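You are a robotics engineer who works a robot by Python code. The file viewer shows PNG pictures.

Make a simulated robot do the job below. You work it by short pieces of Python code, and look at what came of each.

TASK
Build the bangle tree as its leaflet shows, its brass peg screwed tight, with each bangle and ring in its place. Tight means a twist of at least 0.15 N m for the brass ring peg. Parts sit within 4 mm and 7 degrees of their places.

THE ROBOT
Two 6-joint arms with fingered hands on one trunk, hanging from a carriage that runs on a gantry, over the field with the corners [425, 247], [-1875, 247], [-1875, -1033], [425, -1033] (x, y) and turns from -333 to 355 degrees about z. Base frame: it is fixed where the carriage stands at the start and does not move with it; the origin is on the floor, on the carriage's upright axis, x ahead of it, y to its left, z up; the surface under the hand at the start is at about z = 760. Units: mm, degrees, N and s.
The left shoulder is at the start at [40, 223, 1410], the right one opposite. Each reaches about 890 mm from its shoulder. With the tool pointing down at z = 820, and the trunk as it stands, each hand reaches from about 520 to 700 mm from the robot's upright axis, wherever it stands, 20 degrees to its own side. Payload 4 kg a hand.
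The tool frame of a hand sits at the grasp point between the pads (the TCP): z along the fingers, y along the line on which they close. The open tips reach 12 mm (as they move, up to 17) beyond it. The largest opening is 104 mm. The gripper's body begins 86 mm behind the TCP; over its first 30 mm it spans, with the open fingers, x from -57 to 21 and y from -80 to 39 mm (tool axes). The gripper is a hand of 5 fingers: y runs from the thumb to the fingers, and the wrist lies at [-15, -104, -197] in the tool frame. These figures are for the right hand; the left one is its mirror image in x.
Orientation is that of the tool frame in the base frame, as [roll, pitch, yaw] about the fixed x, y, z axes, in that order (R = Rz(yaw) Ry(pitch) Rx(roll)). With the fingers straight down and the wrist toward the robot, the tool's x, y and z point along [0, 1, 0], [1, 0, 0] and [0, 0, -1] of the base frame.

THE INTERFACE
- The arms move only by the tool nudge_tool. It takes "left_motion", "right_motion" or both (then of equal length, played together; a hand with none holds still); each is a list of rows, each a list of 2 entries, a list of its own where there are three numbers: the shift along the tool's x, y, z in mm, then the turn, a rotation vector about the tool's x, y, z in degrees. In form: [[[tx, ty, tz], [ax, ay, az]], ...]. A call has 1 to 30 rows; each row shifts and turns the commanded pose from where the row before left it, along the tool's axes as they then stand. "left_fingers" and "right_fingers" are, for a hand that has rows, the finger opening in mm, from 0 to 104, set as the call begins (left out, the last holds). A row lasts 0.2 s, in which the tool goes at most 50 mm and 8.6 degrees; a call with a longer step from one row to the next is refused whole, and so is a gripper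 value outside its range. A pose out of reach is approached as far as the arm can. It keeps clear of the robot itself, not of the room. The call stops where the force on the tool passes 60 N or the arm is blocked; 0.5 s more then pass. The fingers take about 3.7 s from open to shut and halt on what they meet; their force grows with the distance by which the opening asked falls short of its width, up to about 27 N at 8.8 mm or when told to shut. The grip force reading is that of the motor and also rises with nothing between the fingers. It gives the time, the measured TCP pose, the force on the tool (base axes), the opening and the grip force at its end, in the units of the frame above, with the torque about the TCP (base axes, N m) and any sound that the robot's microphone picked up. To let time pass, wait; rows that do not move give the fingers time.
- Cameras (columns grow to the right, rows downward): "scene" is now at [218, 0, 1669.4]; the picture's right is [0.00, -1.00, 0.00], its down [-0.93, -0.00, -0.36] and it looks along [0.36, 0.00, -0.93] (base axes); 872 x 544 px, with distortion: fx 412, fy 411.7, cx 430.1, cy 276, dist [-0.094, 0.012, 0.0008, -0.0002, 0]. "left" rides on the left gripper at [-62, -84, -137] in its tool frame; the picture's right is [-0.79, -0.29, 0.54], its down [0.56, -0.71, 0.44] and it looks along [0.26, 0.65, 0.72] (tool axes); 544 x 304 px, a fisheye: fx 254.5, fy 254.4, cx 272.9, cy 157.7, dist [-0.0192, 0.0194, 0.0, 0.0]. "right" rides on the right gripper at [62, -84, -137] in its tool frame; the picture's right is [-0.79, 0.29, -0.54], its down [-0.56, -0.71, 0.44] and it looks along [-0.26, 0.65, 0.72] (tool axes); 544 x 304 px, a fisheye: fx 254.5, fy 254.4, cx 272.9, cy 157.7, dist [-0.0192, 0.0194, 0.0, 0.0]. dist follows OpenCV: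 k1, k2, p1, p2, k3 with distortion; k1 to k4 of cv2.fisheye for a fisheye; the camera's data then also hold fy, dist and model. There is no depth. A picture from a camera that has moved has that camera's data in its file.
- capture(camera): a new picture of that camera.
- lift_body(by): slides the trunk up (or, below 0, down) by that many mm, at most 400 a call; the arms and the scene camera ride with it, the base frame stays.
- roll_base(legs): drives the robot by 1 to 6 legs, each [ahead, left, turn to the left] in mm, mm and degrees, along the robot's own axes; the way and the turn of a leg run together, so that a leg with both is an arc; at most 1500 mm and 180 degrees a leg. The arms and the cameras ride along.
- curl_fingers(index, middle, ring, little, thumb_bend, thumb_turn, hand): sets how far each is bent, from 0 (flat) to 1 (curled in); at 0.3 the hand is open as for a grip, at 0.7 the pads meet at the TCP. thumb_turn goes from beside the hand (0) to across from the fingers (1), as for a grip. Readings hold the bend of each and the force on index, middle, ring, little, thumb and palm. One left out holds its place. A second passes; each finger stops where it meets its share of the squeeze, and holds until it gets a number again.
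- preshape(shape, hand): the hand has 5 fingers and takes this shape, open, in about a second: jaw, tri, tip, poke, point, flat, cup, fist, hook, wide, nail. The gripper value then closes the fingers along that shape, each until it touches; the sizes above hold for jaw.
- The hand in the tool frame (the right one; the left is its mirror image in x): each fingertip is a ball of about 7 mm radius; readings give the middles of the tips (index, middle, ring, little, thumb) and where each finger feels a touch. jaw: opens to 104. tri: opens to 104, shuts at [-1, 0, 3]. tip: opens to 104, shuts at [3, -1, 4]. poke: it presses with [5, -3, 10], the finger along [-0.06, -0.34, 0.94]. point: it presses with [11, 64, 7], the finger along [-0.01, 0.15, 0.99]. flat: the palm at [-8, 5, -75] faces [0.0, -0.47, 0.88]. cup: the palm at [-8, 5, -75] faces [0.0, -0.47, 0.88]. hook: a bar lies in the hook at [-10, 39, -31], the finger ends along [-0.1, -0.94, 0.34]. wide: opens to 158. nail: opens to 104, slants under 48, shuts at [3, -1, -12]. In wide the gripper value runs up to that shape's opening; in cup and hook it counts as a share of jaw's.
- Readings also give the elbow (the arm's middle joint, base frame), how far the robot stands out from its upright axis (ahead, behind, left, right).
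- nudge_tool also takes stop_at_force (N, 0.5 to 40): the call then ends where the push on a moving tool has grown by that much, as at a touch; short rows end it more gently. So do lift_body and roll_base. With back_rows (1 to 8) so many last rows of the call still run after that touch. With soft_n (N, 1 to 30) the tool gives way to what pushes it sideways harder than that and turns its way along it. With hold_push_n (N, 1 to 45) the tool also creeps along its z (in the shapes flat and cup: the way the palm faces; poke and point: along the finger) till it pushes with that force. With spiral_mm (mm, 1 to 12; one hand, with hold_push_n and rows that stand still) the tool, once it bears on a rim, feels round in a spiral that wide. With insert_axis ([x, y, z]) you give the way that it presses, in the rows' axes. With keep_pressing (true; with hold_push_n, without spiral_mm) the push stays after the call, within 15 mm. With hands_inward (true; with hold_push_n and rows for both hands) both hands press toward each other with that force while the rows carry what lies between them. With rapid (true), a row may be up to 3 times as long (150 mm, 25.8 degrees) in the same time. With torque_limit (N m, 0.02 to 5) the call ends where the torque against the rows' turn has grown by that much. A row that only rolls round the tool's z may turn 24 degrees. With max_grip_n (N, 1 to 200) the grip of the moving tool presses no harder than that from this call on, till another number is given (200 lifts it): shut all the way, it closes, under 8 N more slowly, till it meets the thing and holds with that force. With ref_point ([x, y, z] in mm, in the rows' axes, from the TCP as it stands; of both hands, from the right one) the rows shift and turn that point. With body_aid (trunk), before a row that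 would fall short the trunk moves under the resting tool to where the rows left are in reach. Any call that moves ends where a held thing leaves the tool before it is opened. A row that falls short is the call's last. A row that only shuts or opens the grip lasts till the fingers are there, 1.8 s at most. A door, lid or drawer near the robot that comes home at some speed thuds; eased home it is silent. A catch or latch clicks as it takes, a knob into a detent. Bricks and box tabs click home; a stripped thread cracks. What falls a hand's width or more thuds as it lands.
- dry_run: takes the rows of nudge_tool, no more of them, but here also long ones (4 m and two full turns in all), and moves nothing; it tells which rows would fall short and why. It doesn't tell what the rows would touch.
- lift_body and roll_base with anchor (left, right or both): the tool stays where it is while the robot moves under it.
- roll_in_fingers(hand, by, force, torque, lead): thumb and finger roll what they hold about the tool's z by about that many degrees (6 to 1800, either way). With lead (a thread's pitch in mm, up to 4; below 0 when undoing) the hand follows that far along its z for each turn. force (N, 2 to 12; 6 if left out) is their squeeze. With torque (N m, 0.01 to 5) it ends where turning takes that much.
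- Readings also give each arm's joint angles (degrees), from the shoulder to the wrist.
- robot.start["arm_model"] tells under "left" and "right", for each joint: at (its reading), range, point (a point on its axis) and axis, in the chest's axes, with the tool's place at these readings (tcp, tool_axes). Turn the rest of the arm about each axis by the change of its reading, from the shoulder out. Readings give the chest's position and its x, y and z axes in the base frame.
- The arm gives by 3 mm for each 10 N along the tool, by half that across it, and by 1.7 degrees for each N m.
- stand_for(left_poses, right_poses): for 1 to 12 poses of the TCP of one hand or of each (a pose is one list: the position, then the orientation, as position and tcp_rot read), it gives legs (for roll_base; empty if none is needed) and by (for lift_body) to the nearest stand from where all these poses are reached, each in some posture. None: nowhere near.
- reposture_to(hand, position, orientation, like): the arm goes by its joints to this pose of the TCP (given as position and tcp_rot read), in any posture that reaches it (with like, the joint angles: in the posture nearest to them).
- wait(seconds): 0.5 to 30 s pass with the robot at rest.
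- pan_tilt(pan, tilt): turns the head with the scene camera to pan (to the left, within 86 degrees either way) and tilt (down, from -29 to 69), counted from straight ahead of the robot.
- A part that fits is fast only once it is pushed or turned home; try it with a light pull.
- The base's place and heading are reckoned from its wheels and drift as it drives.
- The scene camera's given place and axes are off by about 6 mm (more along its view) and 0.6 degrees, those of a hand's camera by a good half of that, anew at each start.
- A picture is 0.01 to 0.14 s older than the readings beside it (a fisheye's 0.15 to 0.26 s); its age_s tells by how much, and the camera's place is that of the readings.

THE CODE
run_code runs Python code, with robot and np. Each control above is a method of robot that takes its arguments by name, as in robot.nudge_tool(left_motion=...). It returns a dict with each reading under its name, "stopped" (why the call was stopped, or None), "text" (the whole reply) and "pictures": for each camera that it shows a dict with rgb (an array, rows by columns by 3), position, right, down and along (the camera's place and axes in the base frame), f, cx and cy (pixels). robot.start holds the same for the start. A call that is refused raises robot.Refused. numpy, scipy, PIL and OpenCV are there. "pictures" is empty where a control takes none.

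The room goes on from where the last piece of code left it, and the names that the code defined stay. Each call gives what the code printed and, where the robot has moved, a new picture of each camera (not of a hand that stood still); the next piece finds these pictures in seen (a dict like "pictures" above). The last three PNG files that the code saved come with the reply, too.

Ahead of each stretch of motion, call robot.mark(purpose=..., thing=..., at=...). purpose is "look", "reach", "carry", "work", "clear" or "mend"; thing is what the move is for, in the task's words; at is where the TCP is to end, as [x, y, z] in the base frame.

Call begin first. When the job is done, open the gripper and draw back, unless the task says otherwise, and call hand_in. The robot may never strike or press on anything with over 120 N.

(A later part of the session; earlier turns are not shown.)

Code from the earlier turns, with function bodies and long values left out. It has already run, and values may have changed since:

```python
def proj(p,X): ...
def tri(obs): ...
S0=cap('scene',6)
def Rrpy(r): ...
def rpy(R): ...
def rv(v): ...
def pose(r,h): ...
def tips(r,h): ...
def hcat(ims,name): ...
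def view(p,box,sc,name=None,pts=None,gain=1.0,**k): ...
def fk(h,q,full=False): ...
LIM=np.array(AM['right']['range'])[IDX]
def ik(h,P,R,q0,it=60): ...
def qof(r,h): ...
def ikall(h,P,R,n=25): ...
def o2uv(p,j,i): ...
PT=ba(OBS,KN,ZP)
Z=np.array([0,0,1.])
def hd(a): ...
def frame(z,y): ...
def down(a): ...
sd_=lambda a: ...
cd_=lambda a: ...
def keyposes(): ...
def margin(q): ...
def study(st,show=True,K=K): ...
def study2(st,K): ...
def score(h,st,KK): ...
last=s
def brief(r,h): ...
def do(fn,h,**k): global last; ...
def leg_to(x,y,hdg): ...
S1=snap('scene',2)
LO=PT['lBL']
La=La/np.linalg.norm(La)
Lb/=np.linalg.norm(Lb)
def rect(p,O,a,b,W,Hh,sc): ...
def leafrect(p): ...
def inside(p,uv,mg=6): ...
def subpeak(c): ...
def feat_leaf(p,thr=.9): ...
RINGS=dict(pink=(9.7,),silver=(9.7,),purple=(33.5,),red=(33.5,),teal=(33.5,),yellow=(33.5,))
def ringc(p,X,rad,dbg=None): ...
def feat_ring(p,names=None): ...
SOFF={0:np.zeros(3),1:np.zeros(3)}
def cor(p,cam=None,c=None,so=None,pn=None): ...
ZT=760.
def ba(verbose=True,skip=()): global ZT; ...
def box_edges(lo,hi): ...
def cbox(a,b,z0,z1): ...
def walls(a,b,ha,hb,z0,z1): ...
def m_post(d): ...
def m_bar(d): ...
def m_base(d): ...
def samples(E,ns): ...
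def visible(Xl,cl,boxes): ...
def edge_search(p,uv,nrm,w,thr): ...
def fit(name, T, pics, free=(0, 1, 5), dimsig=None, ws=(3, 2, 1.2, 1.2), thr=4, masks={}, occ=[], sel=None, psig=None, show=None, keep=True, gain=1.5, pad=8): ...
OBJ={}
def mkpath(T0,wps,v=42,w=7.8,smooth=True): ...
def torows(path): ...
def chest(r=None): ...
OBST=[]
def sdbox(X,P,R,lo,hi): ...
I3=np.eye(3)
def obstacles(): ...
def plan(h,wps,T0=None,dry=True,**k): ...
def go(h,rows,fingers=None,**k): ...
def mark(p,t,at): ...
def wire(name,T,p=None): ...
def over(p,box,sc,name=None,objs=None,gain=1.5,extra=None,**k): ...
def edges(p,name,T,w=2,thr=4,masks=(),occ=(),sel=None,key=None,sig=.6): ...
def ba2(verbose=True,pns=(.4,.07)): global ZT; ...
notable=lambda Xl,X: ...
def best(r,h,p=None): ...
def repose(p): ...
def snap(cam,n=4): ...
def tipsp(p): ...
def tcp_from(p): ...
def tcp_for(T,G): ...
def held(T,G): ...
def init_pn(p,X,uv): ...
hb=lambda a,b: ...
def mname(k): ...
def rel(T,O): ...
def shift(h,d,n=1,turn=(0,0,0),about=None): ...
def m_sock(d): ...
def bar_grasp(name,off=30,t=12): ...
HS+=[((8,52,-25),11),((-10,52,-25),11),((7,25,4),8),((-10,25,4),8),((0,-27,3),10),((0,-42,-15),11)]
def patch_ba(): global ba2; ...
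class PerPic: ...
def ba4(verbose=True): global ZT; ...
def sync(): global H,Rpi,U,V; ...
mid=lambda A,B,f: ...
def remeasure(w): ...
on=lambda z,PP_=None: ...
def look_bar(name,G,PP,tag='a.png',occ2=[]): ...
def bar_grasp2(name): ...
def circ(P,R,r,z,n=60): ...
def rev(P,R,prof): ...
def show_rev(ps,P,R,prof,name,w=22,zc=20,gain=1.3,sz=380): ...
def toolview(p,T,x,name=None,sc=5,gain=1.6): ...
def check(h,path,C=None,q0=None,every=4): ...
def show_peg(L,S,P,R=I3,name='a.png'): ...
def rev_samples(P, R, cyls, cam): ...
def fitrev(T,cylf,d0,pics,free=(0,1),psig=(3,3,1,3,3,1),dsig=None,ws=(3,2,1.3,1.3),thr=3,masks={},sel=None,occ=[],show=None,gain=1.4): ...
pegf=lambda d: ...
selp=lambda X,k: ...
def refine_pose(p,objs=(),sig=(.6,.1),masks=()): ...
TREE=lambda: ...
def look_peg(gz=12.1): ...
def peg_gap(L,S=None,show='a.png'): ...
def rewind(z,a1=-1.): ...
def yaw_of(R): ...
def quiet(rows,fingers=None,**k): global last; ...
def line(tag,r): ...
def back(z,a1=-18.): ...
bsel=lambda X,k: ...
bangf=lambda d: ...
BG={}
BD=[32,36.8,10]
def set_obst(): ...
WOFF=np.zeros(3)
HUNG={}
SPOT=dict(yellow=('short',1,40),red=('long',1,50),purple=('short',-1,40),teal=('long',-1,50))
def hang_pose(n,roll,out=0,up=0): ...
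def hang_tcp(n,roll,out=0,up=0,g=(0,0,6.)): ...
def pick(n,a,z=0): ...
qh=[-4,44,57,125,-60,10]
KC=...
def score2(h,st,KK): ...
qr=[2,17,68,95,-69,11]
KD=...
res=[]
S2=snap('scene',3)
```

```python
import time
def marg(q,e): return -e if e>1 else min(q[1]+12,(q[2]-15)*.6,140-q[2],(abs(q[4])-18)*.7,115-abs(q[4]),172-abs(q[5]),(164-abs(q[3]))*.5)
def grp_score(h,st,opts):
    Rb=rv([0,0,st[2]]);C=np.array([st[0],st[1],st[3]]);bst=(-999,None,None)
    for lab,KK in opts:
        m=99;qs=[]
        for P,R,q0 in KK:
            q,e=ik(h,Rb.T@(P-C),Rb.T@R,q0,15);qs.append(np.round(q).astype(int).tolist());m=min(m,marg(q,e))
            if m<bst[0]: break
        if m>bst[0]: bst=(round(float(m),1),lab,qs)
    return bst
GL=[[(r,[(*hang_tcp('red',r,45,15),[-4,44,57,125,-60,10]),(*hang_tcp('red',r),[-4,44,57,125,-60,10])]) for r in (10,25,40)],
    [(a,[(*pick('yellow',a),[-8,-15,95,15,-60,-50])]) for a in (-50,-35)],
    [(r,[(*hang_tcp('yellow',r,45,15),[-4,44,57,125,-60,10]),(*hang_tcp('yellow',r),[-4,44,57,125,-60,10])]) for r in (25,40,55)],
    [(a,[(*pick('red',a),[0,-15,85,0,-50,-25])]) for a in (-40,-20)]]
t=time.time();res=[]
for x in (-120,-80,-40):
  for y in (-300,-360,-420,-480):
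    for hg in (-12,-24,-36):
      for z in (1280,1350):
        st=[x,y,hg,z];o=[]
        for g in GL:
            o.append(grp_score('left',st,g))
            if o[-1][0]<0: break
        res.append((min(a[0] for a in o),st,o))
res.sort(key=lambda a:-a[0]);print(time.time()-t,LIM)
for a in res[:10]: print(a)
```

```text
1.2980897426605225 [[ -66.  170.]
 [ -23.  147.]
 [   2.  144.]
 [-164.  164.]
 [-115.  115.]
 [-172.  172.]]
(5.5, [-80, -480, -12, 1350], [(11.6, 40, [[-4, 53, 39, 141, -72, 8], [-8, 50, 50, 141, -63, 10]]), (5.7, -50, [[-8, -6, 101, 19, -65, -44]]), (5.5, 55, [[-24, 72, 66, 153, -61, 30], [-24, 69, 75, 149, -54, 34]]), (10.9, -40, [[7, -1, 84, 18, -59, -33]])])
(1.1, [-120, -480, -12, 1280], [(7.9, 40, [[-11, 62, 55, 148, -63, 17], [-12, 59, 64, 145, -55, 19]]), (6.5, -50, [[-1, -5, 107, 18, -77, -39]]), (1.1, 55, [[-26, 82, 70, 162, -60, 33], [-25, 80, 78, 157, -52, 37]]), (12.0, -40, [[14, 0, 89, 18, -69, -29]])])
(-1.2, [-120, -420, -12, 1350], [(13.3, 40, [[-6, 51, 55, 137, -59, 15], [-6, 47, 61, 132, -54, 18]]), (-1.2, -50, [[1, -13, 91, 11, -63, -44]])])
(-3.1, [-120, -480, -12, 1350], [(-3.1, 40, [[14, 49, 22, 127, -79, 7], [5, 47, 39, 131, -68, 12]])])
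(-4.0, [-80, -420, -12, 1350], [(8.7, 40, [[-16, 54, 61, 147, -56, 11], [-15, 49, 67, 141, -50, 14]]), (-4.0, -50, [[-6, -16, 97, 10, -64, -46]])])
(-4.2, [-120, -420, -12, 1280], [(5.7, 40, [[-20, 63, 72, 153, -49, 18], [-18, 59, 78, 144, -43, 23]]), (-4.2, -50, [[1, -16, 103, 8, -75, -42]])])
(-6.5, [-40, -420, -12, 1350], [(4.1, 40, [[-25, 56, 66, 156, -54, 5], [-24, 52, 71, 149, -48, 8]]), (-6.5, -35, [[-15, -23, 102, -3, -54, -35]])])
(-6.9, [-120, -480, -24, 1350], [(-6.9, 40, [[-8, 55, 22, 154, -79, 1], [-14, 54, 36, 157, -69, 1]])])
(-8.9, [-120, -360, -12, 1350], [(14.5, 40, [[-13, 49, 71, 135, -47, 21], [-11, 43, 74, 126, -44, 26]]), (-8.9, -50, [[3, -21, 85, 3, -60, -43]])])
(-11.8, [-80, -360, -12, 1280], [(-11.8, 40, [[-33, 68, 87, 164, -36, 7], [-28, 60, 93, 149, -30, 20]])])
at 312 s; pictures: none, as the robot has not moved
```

```python
t=time.time();res=[]
GA=[GL[0],GL[1],GL[3]]
for x in (-100,-80,-60,-40):
  for y in (-440,-470,-500,-530,-560,-590):
    for hg in (0,-6,-12,-18):
      for z in (1300,1350):
        st=[x,y,hg,z];o=[]
        for g in GA:
            o.append(grp_score('left',st,g))
            if o[-1][0]<0: break
        res.append((min(a[0] for a in o),st,o))
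res.sort(key=lambda a:-a[0]);print(time.time()-t)
for a in res[:10]: print(a)
hcat([view(S0,(0,200,330,544),2.3,gain=1.6,ticks=20),view(S1,(0,200,330,544),2.3,gain=1.6,ticks=20)],'a.png')
print(cor(S0)['position'],cor(S1)['position'])
```

```text
3.017704725265503
(9.2, [-100, -500, -12, 1300], [(9.2, 40, [[-7, 59, 46, 146, -70, 13], [-11, 57, 56, 145, -61, 15]]), (9.6, -50, [[-6, -2, 108, 21, -74, -40]]), (14.4, -40, [[9, 2, 90, 20, -67, -30]])])
(8.4, [-80, -530, -12, 1300], [(8.4, 40, [[-2, 59, 35, 143, -78, 10], [-10, 58, 49, 147, -67, 11]]), (15.1, -50, [[-10, 3, 112, 25, -72, -38]]), (18.8, -40, [[5, 7, 95, 24, -67, -29]])])
(8.3, [-60, -500, -12, 1350], [(10.3, 40, [[-2, 53, 32, 141, -77, 5], [-9, 52, 46, 143, -67, 7]]), (8.3, -50, [[-12, -4, 105, 21, -65, -44]]), (13.2, -40, [[3, 1, 89, 20, -60, -33]])])
(7.8, [-80, -530, -6, 1300], [(12.2, 40, [[10, 54, 35, 129, -79, 14], [1, 53, 50, 132, -69, 18]]), (7.8, -50, [[-5, -4, 108, 22, -77, -45]]), (11.5, -40, [[10, 0, 90, 21, -69, -36]])])
(7.3, [-40, -500, -12, 1350], [(8.1, 40, [[-9, 55, 38, 147, -75, 4], [-14, 53, 50, 148, -65, 5]]), (7.3, -50, [[-15, -5, 108, 20, -65, -45]]), (12.6, -40, [[0, 1, 93, 20, -60, -33]])])
(7.1, [-60, -530, -6, 1300], [(13.5, 40, [[2, 56, 42, 135, -77, 14], [-5, 55, 54, 137, -67, 16]]), (7.1, -50, [[-8, -5, 111, 21, -77, -46]]), (11.2, -40, [[7, -1, 94, 20, -70, -36]])])
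(6.5, [-100, -470, -18, 1350], [(6.5, 40, [[-10, 55, 37, 151, -71, 4], [-14, 53, 48, 151, -62, 5]]), (11.0, -50, [[-9, -1, 102, 20, -62, -37]]), (16.4, -40, [[6, 4, 85, 20, -57, -27]])])
(6.3, [-100, -530, -12, 1300], [(6.3, 40, [[9, 57, 25, 134, -83, 10], [-4, 56, 45, 141, -69, 13]]), (15.8, -50, [[-7, 4, 109, 26, -72, -38]]), (19.0, -40, [[8, 7, 91, 25, -67, -30]])])
(6.3, [-40, -530, -6, 1300], [(11.0, 40, [[-5, 58, 46, 141, -75, 13], [-10, 57, 57, 142, -65, 14]]), (6.3, -50, [[-12, -6, 114, 21, -77, -47]]), (10.8, -40, [[4, -1, 98, 20, -71, -36]])])
(6.2, [-80, -500, -12, 1300], [(6.2, 40, [[-14, 61, 50, 152, -68, 10], [-16, 59, 59, 151, -59, 12]]), (8.6, -50, [[-9, -3, 111, 20, -74, -40]]), (13.9, -40, [[6, 2, 94, 20, -68, -30]])])
[ 224.8     2.9  1674.82] [ 132.72 -285.29 1674.54]
at 312 s; pictures: a.png
```

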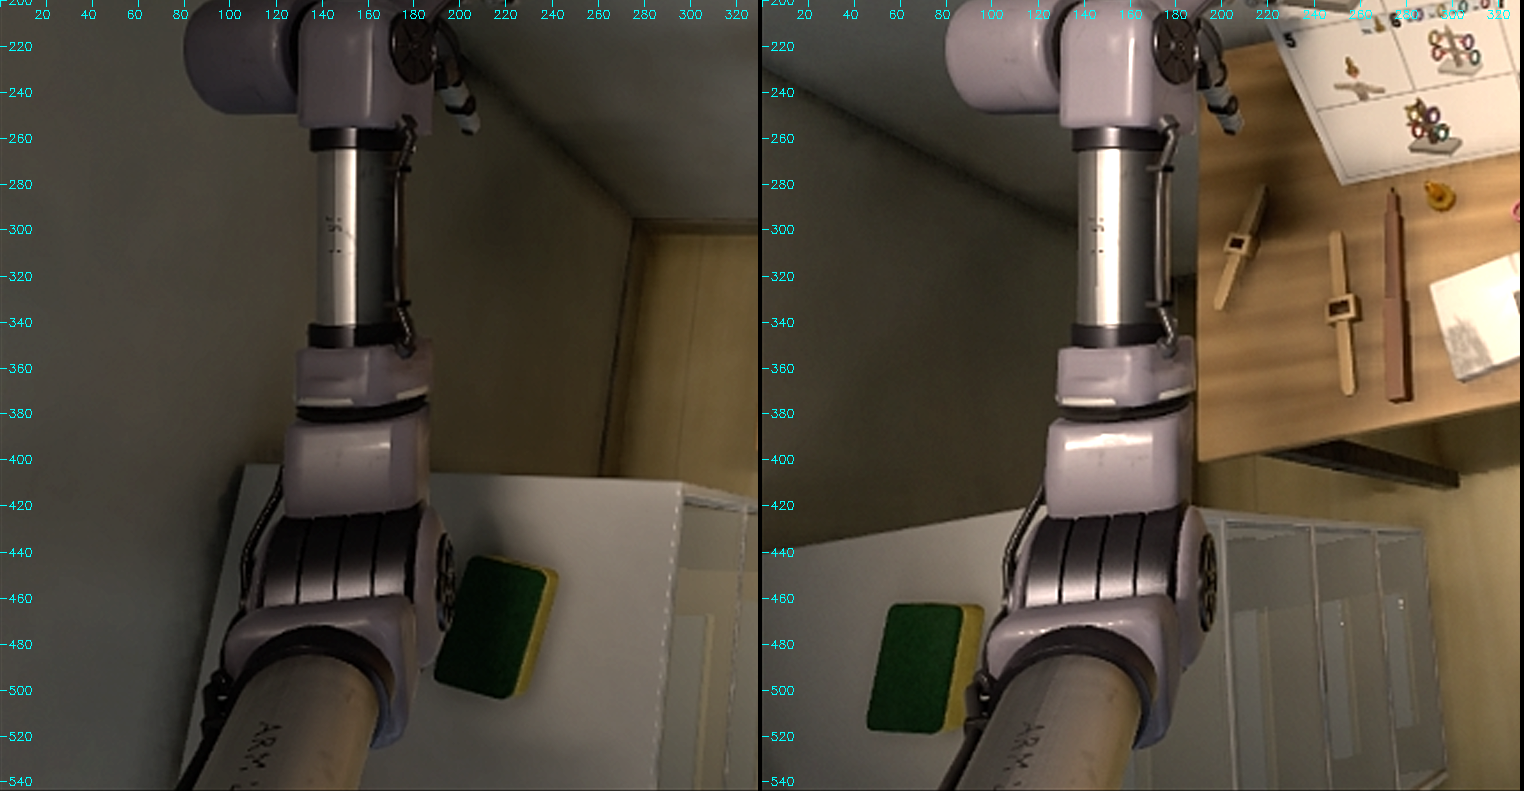

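```python
print(tri([(cor(S0),(297,410)),(cor(S2),(184/1.5,622/1.5))]))
print(tri([(cor(S0),(214,473)),(cor(S1),(66,490))]))
for n in ['red','yellow','teal','purple']:
    print(n,BG[n][0]);fitrev(BG[n][:2],bangf,BD,[S2])
view(S2,(150,90,440,380),4,'a.png',gain=1.6,ticks=20)
```

```text
(array([269.3 , 255.85, 877.62]), [0.21735970383323241, 0.21735970383319234])
(array([156.45, 380.9 , 915.76]), [0.04893692577185401, 0.0489369257718506])
red [ 461.27 -378.17  760.61]
rev P [ 457.54 -376.89  760.61] axis [0.0, 0.0, 1.0] dims [32.  36.8 10. ] n [152] med 0.26 sd [0.2  0.16]
yellow [ 353.37 -398.93  760.61]
rev P [ 353.59 -399.31  760.61] axis [0.0, 0.0, 1.0] dims [32.  36.8 10. ] n [156] med 0.28 sd [0.16 0.18]
teal [ 365.06 -261.87  760.61]
rev P [ 365.04 -261.7   760.61] axis [0.0, 0.0, 1.0] dims [32.  36.8 10. ] n [156] med 0.34 sd [0.15 0.19]
purple [ 491.66 -281.74  760.61]
rev P [ 486.81 -281.63  760.61] axis [0.0, 0.0, 1.0] dims [32.  36.8 10. ] n [149] med 0.28 sd [0.19 0.17]
at 312 s; pictures: a.png
```

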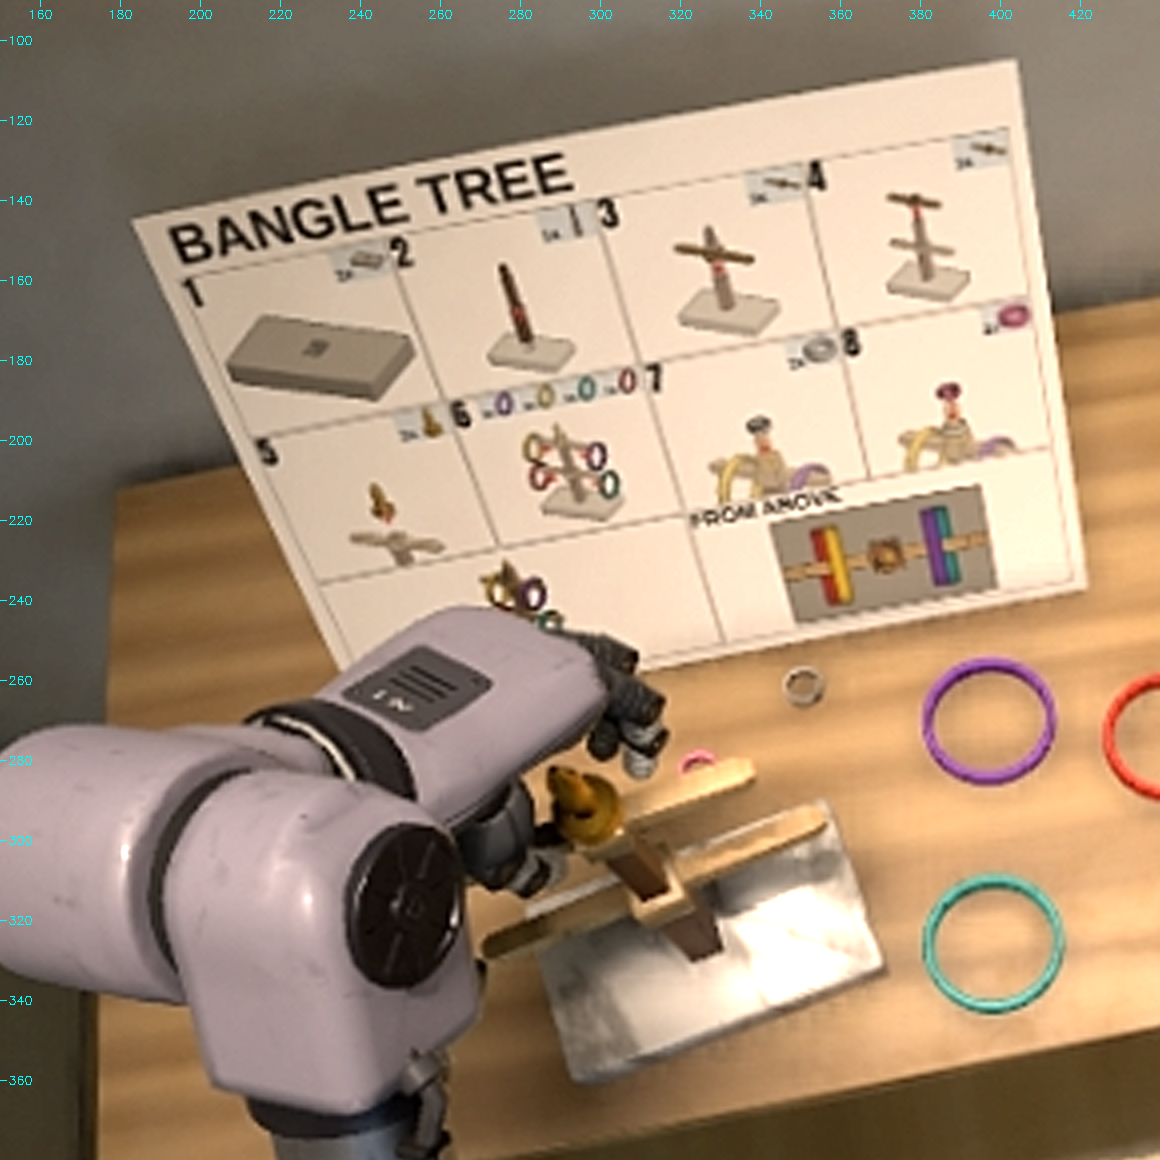

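```python
hcat([view(S1,(370,245,490,350),6,gain=1.4,ticks=20),view(S2,(370,245,490,350),6,gain=1.4,ticks=20)],'a.png')
for n in ['red','purple']:
    fitrev(BG[n][:2],bangf,BD,[S1]);fitrev(BG[n][:2],bangf,BD,[S0])
fitrev(BG['red'][:2],bangf,BD,[S2],show='b.png');print(RINGS,{n:PT[n] for n in RINGS})
```

```text
rev P [ 457.83 -377.12  760.61] axis [0.0, 0.0, 1.0] dims [32.  36.8 10. ] n [155] med 0.25 sd [0.19 0.18]
rev P [ 461.11 -378.28  760.61] axis [0.0, 0.0, 1.0] dims [32.  36.8 10. ] n [149] med 0.14 sd [0.14 0.15]
rev P [ 487.59 -281.56  760.61] axis [0.0, 0.0, 1.0] dims [32.  36.8 10. ] n [139] med 0.22 sd [0.19 0.17]
rev P [ 491.54 -281.68  760.61] axis [0.0, 0.0, 1.0] dims [32.  36.8 10. ] n [150] med 0.2 sd [0.16 0.16]
rev P [ 457.54 -376.89  760.61] axis [0.0, 0.0, 1.0] dims [32.  36.8 10. ] n [152] med 0.26 sd [0.2  0.16]
{'pink': (9.7,), 'silver': (9.7,), 'purple': (33.5,), 'red': (33.5,), 'teal': (33.5,), 'yellow': (33.5,)} {'pink': array([ 494.55, -118.33,  763.34]), 'silver': array([ 534.25, -181.78,  767.62]), 'purple': array([ 491.47, -281.49,  766.89]), 'red': array([ 460.8 , -378.04,  766.61]), 'teal': array([ 364.86, -261.65,  767.06]), 'yellow': array([ 352.03, -397.87,  765.94])}
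at 312 s; pictures: a.png, b.png
```

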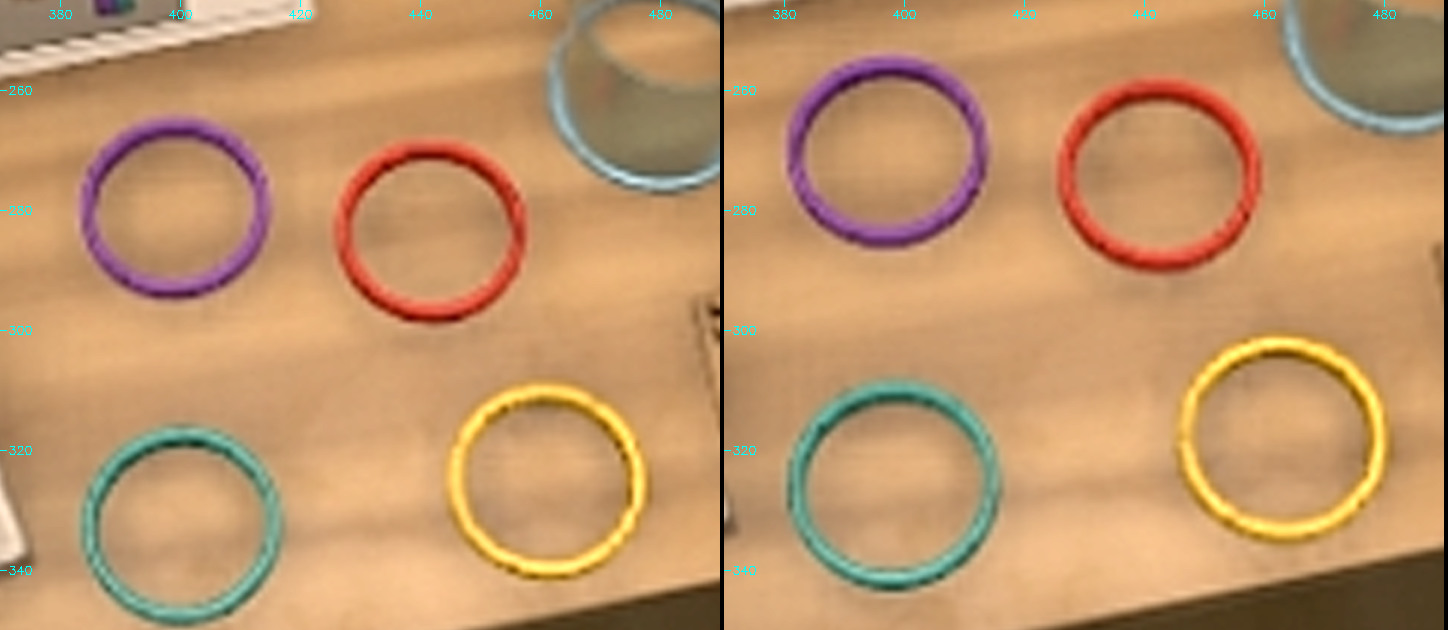

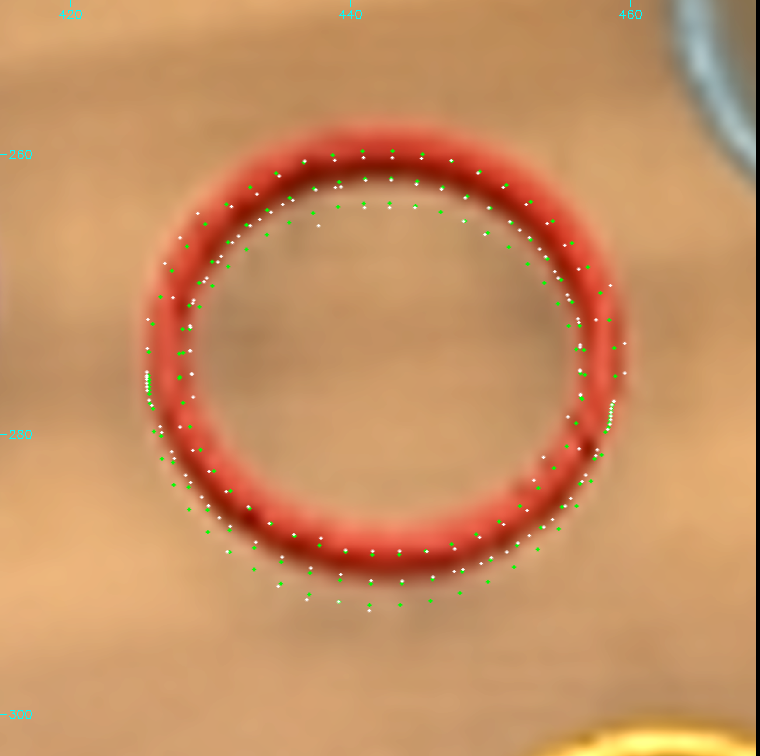

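```python
set_obst()
def CH(x,y,h,z=1350.4): return np.array([x,y,z]),rv([0,0,h])
for st in ([-70,-505,-12,1350],[-60,-510,-12,1350],[-60,-500,-14,1350]): print(st,[grp_score('left',st,g) for g in GA])
Ca=CH(-60,-510,-12)
Tp=pick('red',-35);Th=hang_tcp('red',38);Tq=hang_tcp('red',38,55,16)
A3=lambda *a:np.array(a,float)
wp=[(Tp[0]+Z*40,Tp[1],20),(A3(390,-345,850),mid(Tp[1],Th[1],.1)),(A3(290,-225,875),mid(Tp[1],Th[1],.45)),(A3(285,-70,872),mid(Tp[1],Th[1],.8)),(A3(325,5,868),Th[1]),Tq,hang_tcp('red',38,0,16),Th]
p_=mkpath(Tp,wp);check('left',p_,Ca,[3,1,89,20,-60,-33],2)
```

```text
[-70, -505, -12, 1350] [(1.6, 40, [[10, 52, 18, 132, -84, 2], [-5, 51, 42, 140, -69, 7]]), (9.7, -50, [[-10, -2, 104, 22, -65, -43]]), (14.2, -40, [[5, 2, 87, 21, -60, -33]])]
[-60, -510, -12, 1350] [(1.5, 40, [[9, 52, 18, 133, -85, 1], [-6, 51, 42, 142, -70, 6]]), (10.2, -50, [[-12, -2, 105, 23, -65, -43]]), (14.6, -40, [[3, 3, 89, 22, -60, -33]])]
[-60, -500, -14, 1350] [(8.1, 40, [[-5, 54, 31, 145, -78, 3], [-12, 53, 45, 148, -67, 5]]), (10.2, -50, [[-13, -2, 106, 22, -64, -41]]), (15.2, -40, [[1, 3, 91, 21, -59, -31]])]
   0 [ 461. -378.  772.] [  2.   1.  90.  17. -58. -27.] err 0.0 dq 6
   2 [ 461. -378.  791.] [  2.   1.  93.  17. -61. -26.] err 0.0 dq 3
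   4 [ 429. -363.  828.] [ -4.   5. 106.  21. -68. -19.] err 0.0 dq 7
   6 [ 376. -327.  853.] [-15.  19. 117.  34. -64.  -1.] err 0.0 dq 9
   8 [ 338. -283.  863.] [-28.  39. 120.  51. -46.  16.] err 0.0 dq 11
   10 [ 303. -238.  872.] [-45.  61. 119.  73. -19.  23.] err 0.0 dq 15
   11 [ 292. -213.  874.] [-48.  77. 111. 142. -11. -27.] err 0.0 dq 69
   12 [ 289. -185.  874.] [-48.  77. 100. 164. -22. -45.] err 13.2 dq 22
   13 [ 288. -156.  874.] [-48.  75.  92. 164. -31. -43.] err 30.7 dq 9
   14 [ 287. -128.  873.] [-46.  72.  84. 164. -40. -38.] err 30.5 dq 9
   15 [286. -99. 873.] [-42.  69.  76. 164. -48. -31.] err 23.1 dq 8
   16 [288. -71. 872.] [-37.  65.  67. 164. -56. -24.] err 7.9 dq 9
   18 [311. -22. 869.] [-20.  58.  45. 155. -73.  -8.] err 0.0 dq 12
   20 [356.  -9. 867.] [  4.  53.  20. 138. -85.  -2.] err 0.0 dq 11
   22 [382. -53. 855.] [ -5.  52.  39. 143. -71.   4.] err 0.0 dq 6
   23 [383. -59. 851.] [ -5.  51.  40. 143. -71.   4.] err 0.0 dq 1
  clear {'table': (-1, 0, 16), 'base': (18, 23, 18), 'post': (37, 23, 16), 'long': (3, 22, 16), 'short': (40, 8, 7), 'peg': (63, 7, 2), 'tube': (10, 0, 12)}
at 312 s; pictures: none, as the robot has not moved
```

```python
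print([grp_score('left',[-65,-485,-12,1350],g) for g in GA])
Ca=CH(-65,-485,-12)
Tp=pick('red',-35);Th=hang_tcp('red',38);Tq=hang_tcp('red',38,55,10)
wp=[(Tp[0]+Z*40,Tp[1],20),(A3(390,-345,840),down(-30)),(A3(290,-225,860),mid(down(-25),Th[1],.15)),(A3(280,-70,865),mid(down(-25),Th[1],.55)),(A3(325,5,862),mid(down(-25),Th[1],.9)),Tq,hang_tcp('red',38,0,10),Th]
p_=mkpath(Tp,wp);check('left',p_,Ca,[3,1,89,20,-60,-33],1)
```

```text
[(10.1, 40, [[-7, 54, 40, 144, -72, 6], [-11, 51, 51, 144, -63, 8]]), (5.8, -50, [[-10, -6, 104, 19, -65, -44]]), (11.1, -40, [[4, -1, 87, 18, -60, -33]])]
   0 [ 461. -378.  772.] [  4.  -2.  88.  14. -58. -27.] err 0.0 dq 6
   1 [ 461. -378.  776.] [  4.  -2.  89.  14. -58. -27.] err 0.0 dq 1
   2 [ 461. -378.  791.] [  3.  -2.  91.  13. -61. -26.] err 0.0 dq 3
   3 [ 453. -374.  809.] [  2.  -2.  97.  13. -64. -25.] err 0.0 dq 5
   4 [ 428. -363.  825.] [ -3.  -2. 104.  12. -67. -23.] err 0.0 dq 8
   5 [ 395. -343.  837.] [ -9.  -0. 112.  12. -68. -19.] err 0.0 dq 8
   6 [ 367. -316.  845.] [-15.   6. 118.  17. -67. -12.] err 0.0 dq 7
   7 [ 340. -285.  850.] [-22.  15. 123.  23. -63.  -2.] err 0.0 dq 10
   8 [ 315. -254.  855.] [-31.  27. 125.  28. -54.  10.] err 0.0 dq 12
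   9 [ 296. -224.  859.] [-39.  40. 126.  32. -42.  23.] err 0.0 dq 13
   10 [ 288. -197.  861.] [-47.  53. 123.  35. -27.  36.] err 0.0 dq 15
   11 [ 286. -171.  862.] [-54.  64. 118.  39. -12.  47.] err 0.0 dq 15
   12 [ 285. -144.  863.] [-60.  73. 113.  44.   1.  54.] err 0.0 dq 14
   13 [ 283. -118.  863.] [-66.  85. 108.  60.  18.  53.] err 40.6 dq 17
   14 [282. -92. 864.] [-66.  83. 103.  50.  24.  68.] err 142.2 dq 15
   15 [284. -70. 865.] [-66.  85.  97.  47.  34.  80.] err 191.6 dq 11
   16 [290. -53. 864.] [-66.  86.  93.  45.  43.  90.] err 233.5 dq 10
   17 [299. -38. 864.] [-66.  87.  89.  47.  51.  97.] err 280.7 dq 8
   18 [308. -23. 863.] [-66.  88.  86.  49.  60. 103.] err 323.8 dq 8
   19 [317.  -9. 863.] [-66.  92.  83.  55.  72. 107.] err 365.7 dq 12
   20 [332.  -0. 862.] [-66.  99.  78.  64.  85. 112.] err 385.6 dq 14
   21 [355.  -7. 861.] [-66. 103.  78.  70.  90. 116.] err 394.8 dq 6
   22 [374. -29. 858.] [-66. 106.  81.  73.  89. 117.] err 395.6 dq 3
   23 [381. -51. 853.] [-66. 108.  84.  75.  87. 115.] err 393.8 dq 3
   24 [383. -59. 851.] [-66. 108.  86.  76.  86. 114.] err 394.2 dq 1
  clear {'table': (-1, 0, 16), 'base': (18, 24, 18), 'post': (37, 24, 16), 'long': (3, 23, 16), 'short': (41, 24, 26), 'peg': (67, 12, 8), 'tube': (10, 0, 12)}
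at 312 s; pictures: none, as the robot has not moved
```

```python
wp=[(Tp[0]+Z*40,Tp[1],20),(A3(470,-330,930),down(-30)),(A3(470,-210,1070),mid(down(-25),Th[1],.25)),(A3(450,-70,1085),mid(down(-25),Th[1],.6)),(A3(390,25,1010),mid(down(-25),Th[1],.9)),Tq,hang_tcp('red',38,0,10),Th]
p_=mkpath(Tp,wp);check('left',p_,Ca,[3,1,89,20,-60,-33],2)
for st in ([-87,-241,-12,1350],[-87,-241,-6,1350],[-87,-241,0,1350],[-87,-241,8,1350],[-130,-260,-6,1350],[-130,-260,0,1350]):
    print(st)
    for n in ('red','yellow'):
      for r in (0,15,30,45):
        print('   ',n,grp_score('left',st,[(r,[(*hang_tcp(n,r,55,15),[-4,44,77,105,-50,10]),(*hang_tcp(n,r),[-4,44,77,105,-50,10])])]))
for st in ([-87,-241,-38,1350],[-87,-241,-44,1350],[-130,-260,-38,1350]):
    print(st,[grp_score('left',st,g) for g in GA[1:]])
```

```text
0 [ 461. -378.  772.] [  4.  -2.  88.  14. -58. -27.] err 0.0 dq 6
   2 [ 461. -378.  792.] [  3.  -2.  92.  13. -61. -26.] err 0.0 dq 3
   4 [ 464. -362.  850.] [  3.  -0. 102.  13. -71. -22.] err 0.0 dq 6
   6 [ 469. -328.  926.] [  5.   7. 113.  17. -82. -12.] err 0.0 dq 6
   8 [ 470. -277.  992.] [  5.  28. 120.  37. -84.  11.] err 0.0 dq 13
   10 [ 469. -223. 1051.] [ -2.  59. 122.  62. -64.  35.] err 0.0 dq 17
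   11 [ 467. -195. 1068.] [-23.  94. 120.  80. -27.  47.] err 5.4 dq 37
   12 [ 464. -167. 1075.] [-21.  94. 117.  93. -27.  41.] err 36.5 dq 13
   13 [ 460. -139. 1078.] [-23. 100. 104. 130. -26.  14.] err 29.3 dq 37
   14 [ 456. -111. 1081.] [-23. 100.  98. 144. -28.   5.] err 50.6 dq 14
   15 [ 451.  -84. 1081.] [-20.  92.  89. 144. -43.   5.] err 40.1 dq 15
   16 [ 442.  -59. 1074.] [-19.  89.  84. 144. -47.   3.] err 60.2 dq 5
   17 [ 429.  -37. 1059.] [-26.  91.  74. 151. -56.  -6.] err 147.9 dq 9
   18 [ 415.  -14. 1041.] [-31.  90.  64. 164. -66.  -8.] err 180.9 dq 13
   19 [ 401.    6. 1023.] [-44.  91.  58. 164. -65. -12.] err 137.0 dq 13
   20 [391.  17. 997.] [-32.  79.  59. 164. -64.  -3.] err 52.5 dq 12
   22 [379.   7. 920.] [-16.  63.  50. 154. -68.   4.] err 0.0 dq 9
   24 [377. -29. 863.] [ -8.  53.  44. 145. -69.   4.] err 0.0 dq 3
   26 [383. -59. 851.] [-10.  51.  50. 145. -64.   6.] err 0.0 dq 2
  clear {'table': (-1, 0, 16), 'base': (18, 26, 18), 'post': (37, 26, 16), 'long': (2, 24, 16), 'short': (49, 22, 16), 'peg': (52, 14, 16), 'tube': (10, 0, 12)}
[-87, -241, -12, 1350]
    red (2.2, 0, [[-15, 36, 71, 160, -50, -41], [-12, 29, 72, 152, -46, -39]])
    red (6.9, 15, [[-19, 39, 81, 150, -38, -18], [-16, 31, 83, 137, -35, -12]])
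    red (8.6, 30, [[-22, 41, 90, 132, -31, 13], [-18, 31, 92, 112, -30, 24]])
    red (9.9, 45, [[-22, 42, 96, 110, -32, 46], [-18, 30, 97, 92, -35, 55]])
    yellow (-20.9, 0, [[-22, 48, 91, 164, -38, -37], [-19, 38, 95, 152, -32, -28]])
    yellow (2.3, 15, [[-25, 53, 99, 159, -27, -14], [-21, 40, 105, 127, -23, 8]])
    yellow (1.7, 30, [[-28, 57, 107, 137, -20, 22], [-23, 39, 111, 95, -25, 50]])
    yellow (3.4, 45, [[-28, 58, 112, 110, -23, 61], [-22, 39, 114, 82, -34, 76]])
[-87, -241, -6, 1350]
    red (9.1, 0, [[-9, 31, 72, 146, -50, -32], [-6, 24, 72, 138, -47, -31]])
    red (14.5, 15, [[-12, 33, 82, 132, -40, -6], [-10, 24, 83, 121, -39, -2]])
    red (13.5, 30, [[-14, 33, 90, 112, -37, 25], [-11, 24, 91, 99, -38, 30]])
    red (16.8, 45, [[-14, 34, 95, 96, -42, 52], [-11, 23, 94, 83, -44, 56]])
    yellow (9.2, 0, [[-15, 40, 93, 146, -38, -20], [-12, 30, 96, 129, -36, -12]])
    yellow (8.9, 15, [[-17, 43, 102, 127, -31, 11], [-14, 30, 104, 105, -33, 23]])
    yellow (9.8, 30, [[-18, 43, 108, 104, -32, 45], [-15, 29, 109, 85, -38, 53]])
    yellow (15.3, 45, [[-17, 43, 110, 92, -40, 70], [-13, 29, 111, 76, -48, 74]])
[-87, -241, 0, 1350]
    red (15.5, 0, [[-2, 25, 71, 133, -53, -25], [-1, 18, 70, 126, -50, -26]])
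    red (18.3, 15, [[-6, 26, 81, 118, -45, 2], [-4, 18, 81, 109, -44, 3]])
    red (19.1, 30, [[-7, 26, 88, 100, -45, 30], [-5, 17, 88, 90, -46, 31]])
    red (23.3, 45, [[-7, 26, 92, 87, -51, 53], [-5, 16, 91, 77, -52, 54]])
    yellow (17.2, 0, [[-8, 32, 93, 126, -43, -7], [-6, 22, 94, 114, -43, -3]])
    yellow (15.5, 15, [[-9, 32, 101, 107, -40, 23], [-8, 21, 101, 94, -43, 27]])
    yellow (18.8, 30, [[-9, 32, 105, 91, -45, 49], [-7, 20, 105, 79, -49, 51]])
    yellow (25.1, 45, [[-8, 32, 107, 83, -54, 70], [-5, 19, 107, 71, -59, 71]])
[-87, -241, 8, 1350]
    red (22.4, 0, [[5, 18, 67, 119, -58, -20], [6, 11, 65, 114, -56, -22]])
    red (22.1, 15, [[2, 18, 77, 104, -53, 6], [3, 10, 76, 97, -52, 5]])
    red (20.7, 30, [[1, 17, 83, 89, -55, 31], [2, 9, 82, 81, -54, 30]])
    red (19.7, 45, [[2, 16, 86, 78, -62, 52], [3, 8, 85, 70, -61, 51]])
    yellow (23.9, 0, [[1, 21, 90, 110, -52, 1], [1, 12, 90, 101, -52, 2]])
    yellow (22.3, 15, [[0, 20, 97, 94, -53, 27], [0, 10, 96, 84, -54, 27]])
    yellow (20.9, 30, [[0, 19, 100, 81, -59, 49], [0, 9, 100, 72, -61, 48]])
    yellow (19.9, 45, [[2, 18, 102, 74, -68, 67], [3, 8, 101, 64, -70, 66]])
[-130, -260, -6, 1350]
    red (10.9, 0, [[0, 31, 61, 142, -54, -30], [2, 24, 62, 136, -51, -30]])
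    red (17.1, 15, [[-4, 32, 73, 129, -45, -4], [-2, 25, 74, 120, -42, -2]])
    red (16.4, 30, [[-6, 33, 81, 112, -42, 25], [-4, 25, 82, 101, -41, 28]])
    red (20.2, 45, [[-6, 33, 86, 97, -47, 50], [-3, 24, 86, 86, -47, 53]])
    yellow (11.9, 0, [[-6, 39, 85, 140, -42, -15], [-5, 30, 87, 128, -40, -10]])
    yellow (12.9, 15, [[-9, 41, 94, 123, -36, 14], [-7, 30, 96, 106, -37, 22]])
    yellow (14.3, 30, [[-10, 41, 99, 105, -38, 44], [-7, 29, 101, 89, -42, 50]])
    yellow (19.8, 45, [[-8, 41, 101, 94, -46, 67], [-5, 29, 102, 80, -51, 71]])
[-130, -260, 0, 1350]
    red (16.6, 0, [[7, 25, 59, 131, -57, -25], [8, 19, 58, 126, -55, -27]])
    red (20.6, 15, [[3, 26, 71, 117, -50, 1], [4, 19, 71, 110, -47, 1]])
    red (21.1, 30, [[1, 26, 78, 100, -49, 28], [3, 18, 78, 92, -48, 29]])
    red (25.4, 45, [[2, 25, 82, 88, -55, 51], [4, 17, 81, 79, -54, 52]])
    yellow (19.6, 0, [[1, 30, 84, 124, -47, -6], [2, 22, 85, 114, -46, -3]])
    yellow (19.0, 15, [[-1, 31, 92, 107, -45, 22], [0, 21, 93, 96, -46, 25]])
    yellow (22.1, 30, [[-1, 31, 96, 93, -50, 47], [0, 21, 97, 81, -51, 49]])
    yellow (28.1, 45, [[1, 30, 98, 84, -58, 67], [2, 20, 98, 73, -60, 68]])
[-87, -241, -38, 1350] [(-4.7, -50, [[-5, -17, 94, -7, -52, -17]]), (6.8, -40, [[6, -5, 82, -4, -51, -2]])]
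[-87, -241, -44, 1350] [(0.4, -50, [[-9, -12, 98, -6, -52, -10]]), (12.6, -40, [[1, 1, 87, -2, -51, 5]])]
[-130, -260, -38, 1350] [(2.5, -50, [[-2, -10, 92, 0, -54, -15]]), (12.5, -40, [[10, 1, 77, 2, -50, -3]])]
at 312 s; pictures: none, as the robot has not moved
```

```python
def wristframe(h,r):
    C,Rb=chest(r);P,R,pts,axs=fk(h,qof(r,h),True);sg=1 if h=='right' else -1
    return C+Rb@(P+R@np.array([-15*sg,-104,-197])),Rb@axs[4],Rb@axs[3]
ex=[]
for h in ('left','right'):
    W,a,f=wristframe(h,last);print(h,W,a,f);a=a*np.sign(a[1])*(1 if h=='left' else -1)
    ex.append(rev(W,frame(a,f),[(38,90),(38,40),(38,-40)]))
over(S2,(100,200,820,544),2.1,'a.png',{},extra=np.vstack(ex),ticks=50)
```

```text
left [ 321.05  -38.46 1187.49] [-0.38 -0.9   0.2 ] [-0.71  0.15 -0.69]
right [ 136.48 -665.35 1141.99] [ 0.04 -0.98  0.18] [0.93 0.1  0.34]
at 312 s; pictures: a.png
```

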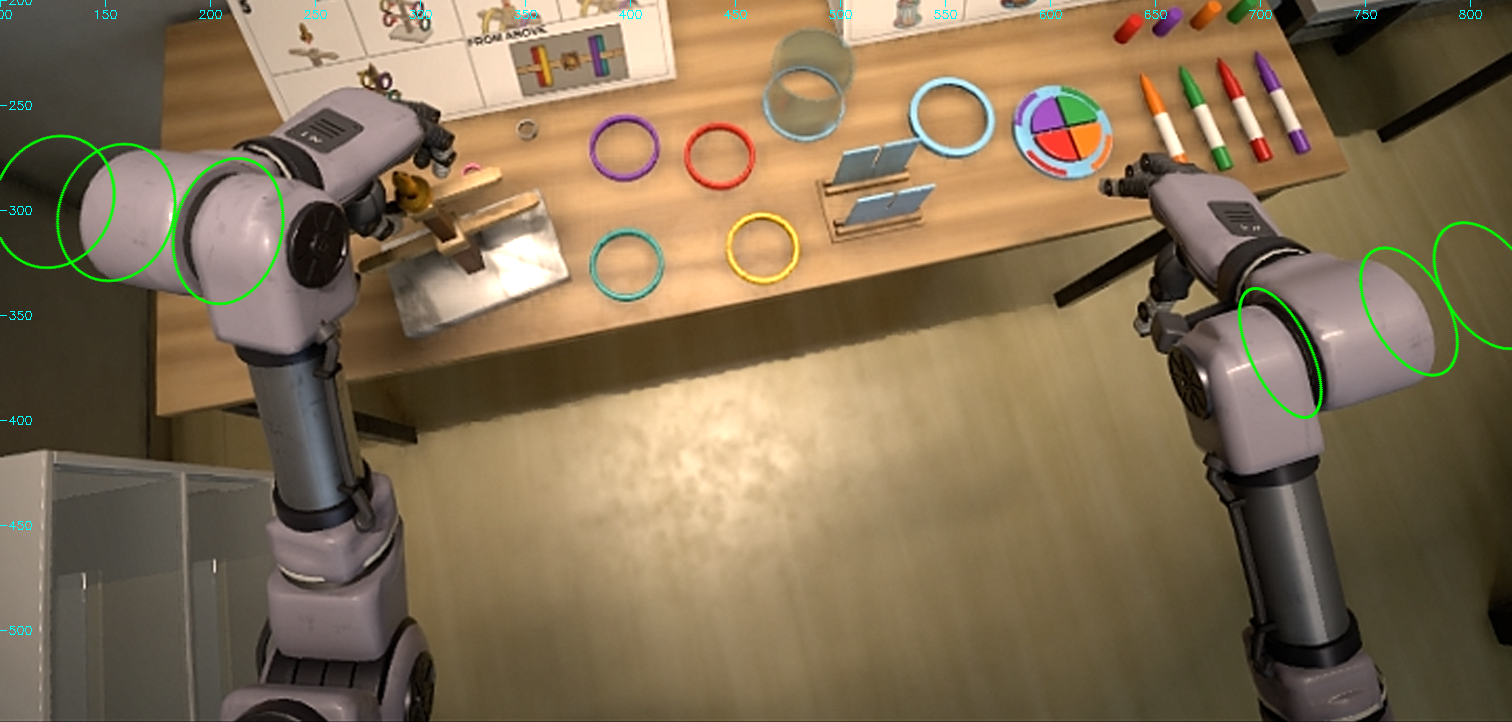

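```python
def hung_T(n):
    c,Rt=hang_pose(n,0);return c-Rt[:,2]*5,Rt
def armpts(h,P,R,q,C,Rb):
    sg=1 if h=='right' else -1
    _,_,pts,axs=fk(h,q,True);pts=pts@Rb.T+C;axs=axs@Rb.T;W=P+R@np.array([-15*sg,-104,-197]);E=pts[3]+axs[3]*((W-pts[3])@axs[3])
    return np.array([P+R@(np.array(c)*[sg,1,1]) for c,_ in HS]+list(np.linspace(pts[3],E,7))+[pts[2]]),np.array([r for _,r in HS]+[50,36,36,36,36,42,46,70])
for n in SPOT: HUNG[n]=hung_T(n)
set_obst();OALL=[o for o in obstacles() if o[0]!='table'];HUNG.clear();set_obst()
def clr(h,P,R,q,C,Rb,O=None):
    X,rad=armpts(h,P,R,q,C,Rb);b=(1e9,)
    for o in O or OALL:
        d=sdbox(X,*o[1:])-rad;k=d.argmin()
        if d[k]<b[0]: b=(round(float(d[k])),o[0],int(k))
    return b
def ringopt(h,st,n,yaws,dz=0):
    C,Rb=CH(*st);b=(-999,)
    for a in yaws:
        P,R=pick(n,a,dz);q,e=ik(h,Rb.T@(P-C),Rb.T@R,[15,5,70,30,-60,-55],15)
        m=marg(q,e)
        if m<b[0]: continue
        c=clr(h,P,R,q,C,Rb);m=min(m,(c[0]-8)*.7)
        if m>b[0]: b=(round(float(m),1),a,np.round(q).astype(int).tolist(),c)
    return b
for h,sg,ys in (('right',1,range(-260,160,60)),('left',-1,range(-320,120,60))):
    res=[]
    for x in (-110,-60,-10):
        for y in ys:
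            for hg in (-24,-12,0,12,24):
                st=[x,y,hg*sg,1350];o=[ringopt(h,st,n,[sg*a for a in (60,75,90,105)],-10) for n in ('pink','silver')]
                res.append((min(a[0] for a in o),st,o))
    res.sort(key=lambda a:-a[0]);print(h)
    for a in res[:14]: print(a)
```

```text
right
(-3.5, [-60, -260, 24, 1350], [(5.3, 105, [39, -7, 37, 33, -70, -87], (26, 'base', 12)), (-3.5, 105, [45, 0, 25, 40, -69, -95], (3, 'leaf', 18))])
(-3.5, [-60, -200, 24, 1350], [(6.3, 105, [31, -2, 51, 36, -78, -87], (17, 'short', 23)), (-3.5, 105, [36, 6, 42, 43, -78, -93], (3, 'leaf', 18))])
(-3.5, [-60, -140, 24, 1350], [(0.7, 105, [25, 4, 60, 41, -82, -87], (9, 'short', 23)), (-3.5, 105, [31, 12, 49, 47, -82, -95], (3, 'leaf', 18))])
(-3.5, [-60, -80, 24, 1350], [(-2.1, 105, [21, 11, 65, 47, -84, -89], (5, 'short', 23)), (-3.5, 105, [28, 18, 51, 53, -84, -97], (3, 'leaf', 18))])
(-3.5, [-60, -20, 24, 1350], [(-3.5, 105, [18, 18, 67, 54, -85, -91], (3, 'short', 23)), (-3.5, 105, [27, 23, 49, 58, -85, -102], (3, 'leaf', 18))])
(-3.5, [-60, 40, 24, 1350], [(-2.1, 105, [16, 24, 66, 61, -86, -94], (5, 'short', 23)), (-3.5, 105, [28, 29, 43, 62, -86, -108], (3, 'leaf', 18))])
(-3.5, [-60, 100, 24, 1350], [(1.4, 105, [15, 30, 62, 67, -86, -99], (10, 'short', 23)), (-3.5, 105, [36, 32, 25, 62, -85, -121], (3, 'leaf', 18))])
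(-3.5, [-10, -260, 24, 1350], [(2.1, 105, [26, -10, 58, 28, -77, -82], (20, 'short', 23)), (-3.5, 105, [27, -2, 56, 35, -79, -86], (3, 'leaf', 18))])
(-3.5, [-10, -200, 12, 1350], [(-2.6, 105, [31, -15, 48, 25, -78, -91], (17, 'short', 23)), (-3.5, 105, [36, -7, 41, 32, -79, -96], (3, 'leaf', 18))])
(-3.5, [-10, -200, 24, 1350], [(2.1, 105, [20, -4, 68, 33, -82, -83], (11, 'short', 23)), (-3.5, 105, [23, 4, 64, 41, -83, -86], (3, 'leaf', 18))])
(-3.5, [-10, -140, 12, 1350], [(-1.4, 105, [26, -9, 58, 29, -84, -92], (6, 'short', 23)), (-3.5, 105, [32, -2, 49, 36, -84, -97], (3, 'leaf', 18))])
(-3.5, [-10, -140, 24, 1350], [(-2.1, 105, [15, 2, 75, 39, -85, -83], (5, 'short', 23)), (-3.5, 105, [19, 11, 69, 47, -85, -87], (3, 'leaf', 18))])
(-3.5, [-10, -80, 24, 1350], [(-3.5, 105, [11, 10, 79, 46, -86, -84], (3, 'short', 23)), (-3.5, 105, [15, 18, 70, 54, -86, -89], (3, 'leaf', 18))])
(-3.5, [-10, -20, 24, 1350], [(-3.5, 105, [8, 18, 81, 54, -86, -85], (3, 'short', 23)), (-3.5, 105, [13, 25, 70, 62, -85, -93], (3, 'leaf', 18))])
left
(-3.5, [-10, -80, -24, 1350], [(-0.7, -105, [16, 0, 73, 37, -84, -83], (7, 'short', 22)), (-3.5, -105, [30, -4, 52, 34, -77, -85], (3, 'short', 20))])
(-3.5, [-10, -20, -24, 1350], [(2.1, -105, [21, -6, 66, 31, -81, -83], (11, 'base', 12)), (-3.5, -105, [38, -9, 37, 31, -69, -86], (3, 'leaf', 18))])
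(-4.9, [-60, -80, -24, 1350], [(2.1, -105, [27, 2, 58, 39, -81, -87], (11, 'base', 12)), (-4.9, -105, [47, -2, 22, 39, -66, -95], (3, 'leaf', 18))])
(-5.6, [-60, -20, -24, 1350], [(2.1, -105, [32, -3, 48, 35, -76, -87], (11, 'base', 12)), (-5.6, -90, [48, -7, 18, 35, -53, -79], (0, 'leaf', 18))])
(-5.6, [-10, -260, 12, 1350], [(-2.8, -90, [41, -13, 31, 28, -77, -101], (4, 'peg', 22)), (-5.6, -75, [54, -18, 4, 32, -51, -91], (0, 'leaf', 18))])
(-5.6, [-10, 40, -24, 1350], [(0.7, -105, [28, -11, 55, 27, -75, -82], (11, 'base', 12)), (-5.6, -75, [32, -17, 43, 15, -50, -52], (0, 'yellow', 24))])
(-6.9, [-60, -140, -12, 1350], [(2.1, -105, [37, -3, 41, 35, -80, -98], (11, 'base', 12)), (-6.9, -90, [55, -7, 6, 38, -55, -93], (0, 'leaf', 18))])
(-7.0, [-60, -80, -12, 1350], [(2.1, -105, [44, -8, 26, 33, -72, -98], (11, 'base', 12)), (-7.0, -75, [50, -13, 12, 30, -44, -73], (-2, 'peg', 23))])
(-7.1, [-110, -320, -12, 1350], [(-4.2, -90, [42, 14, 28, 49, -76, -103], (2, 'peg', 22)), (-7.1, -75, [56, 9, 3, 49, -56, -97], (0, 'leaf', 18))])
(-7.6, [-10, -140, 0, 1350], [(-2.9, -105, [36, -15, 39, 25, -81, -101], (11, 'base', 12)), (-7.6, -90, [57, -18, 2, 33, -50, -95], (0, 'leaf', 18))])
(-8.4, [-10, -320, 12, 1350], [(-8.4, -90, [44, -7, 26, 32, -77, -106], (-4, 'peg', 22)), (-7.7, -75, [52, -13, 10, 33, -58, -94], (-3, 'peg', 22))])
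(-8.4, [-10, -320, 0, 1350], [(-8.4, -90, [27, 4, 58, 40, -87, -95], (-4, 'yellow', 23)), (-7.6, -105, [57, -3, 2, 36, -70, -118], (3, 'leaf', 18))])
(-9.1, [-10, -80, -12, 1350], [(-0.7, -105, [27, -11, 56, 28, -83, -92], (7, 'yellow', 23)), (-9.1, -90, [36, -15, 39, 25, -65, -79], (-5, 'peg', 22))])
(-9.2, [-110, -260, -12, 1350], [(0.0, -90, [43, 9, 27, 46, -73, -99], (8, 'red', 0)), (-9.2, -75, [53, 4, 11, 44, -55, -89], (-2, 'peg', 22))])
at 312 s; pictures: none, as the robot has not moved
```

```python
STA=[-100,-455,-20];STB=[-110,-250,-2]
print([grp_score('left',STA+[1350],g) for g in GA[1:]])
P,R=pose(last,'left')
mark('clear','brass peg',P+Z*72)
rows=plan('left',[(P+Z*72,R,20)])
r=go('left',rows)
if not r['stopped']:
    leg=leg_to(*STA);print(leg)
    mark('reach','red bangle',[393,-396,1062])
    r=do('roll_base','left',legs=[leg])
    STAND=2;SOFF[2]=np.zeros(3)
```

```text
[(10.4, -50, [[-9, -2, 102, 19, -61, -35]]), (16.4, -40, [[5, 4, 86, 19, -56, -25]])]
rows 6
   0 [ 393. -114.  990.] [  5.  -0. 129.  15. -99. -20.] err 0.0 dq 0
   4 [ 393. -114. 1044.] [  11.   -0.  133.   16. -110.  -17.] err 0.0 dq 4
   6 [ 393. -114. 1062.] [  14.   -0.  134.   16. -113.  -16.] err 0.0 dq 1
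  clear {'post': (3, 0, 16), 'short': (7, 0, 14), 'peg': (-1, 0, 16)}
  dry: every row is in reach
left fingertips at the last pose, as now bent (base frame): [[410.0, -138.0, 1057.0], [421.0, -124.0, 1057.0], [404.0, -91.0, 1117.0], [413.0, -77.0, 1123.0], [371.0, -97.0, 1058.0]]
t 314.3 stop: None | P [392.1, -113.8, 1059.8] rot [-180.0, -0.6, 51.2] F [-0.5, -0.6, -0.4] M [-0.01, 0.0, -0.02] open 40.4 gf 0.0 ff [0.0, 0.0, 0.1, 0.0, 0.0, 0.1] q [13.5, -0.1, 0.0, 134.1, 16.6, -112.7, -15.7] chest [-86.8, -240.6, 1350.4]
   extra {"left joints allow a turn about the tool's z of": [40.0, -10.0]}
[46.4, -209.9, -8.0]
t 316.3 stop: None | P [390.8, -403.6, 1059.5] rot [-179.9, -0.6, 42.9] F [-0.3, -0.4, -0.8] M [-0.01, 0.0, -0.01] open 40.4 gf 0.0 ff [0.1, 0.0, 0.0, 0.1, 0.0, 0.0] q [13.5, -0.1, 0.0, 134.1, 16.6, -112.7, -15.7] chest [-101.2, -459.9, 1350.0]
at 316 s; pictures: scene, right, left
```

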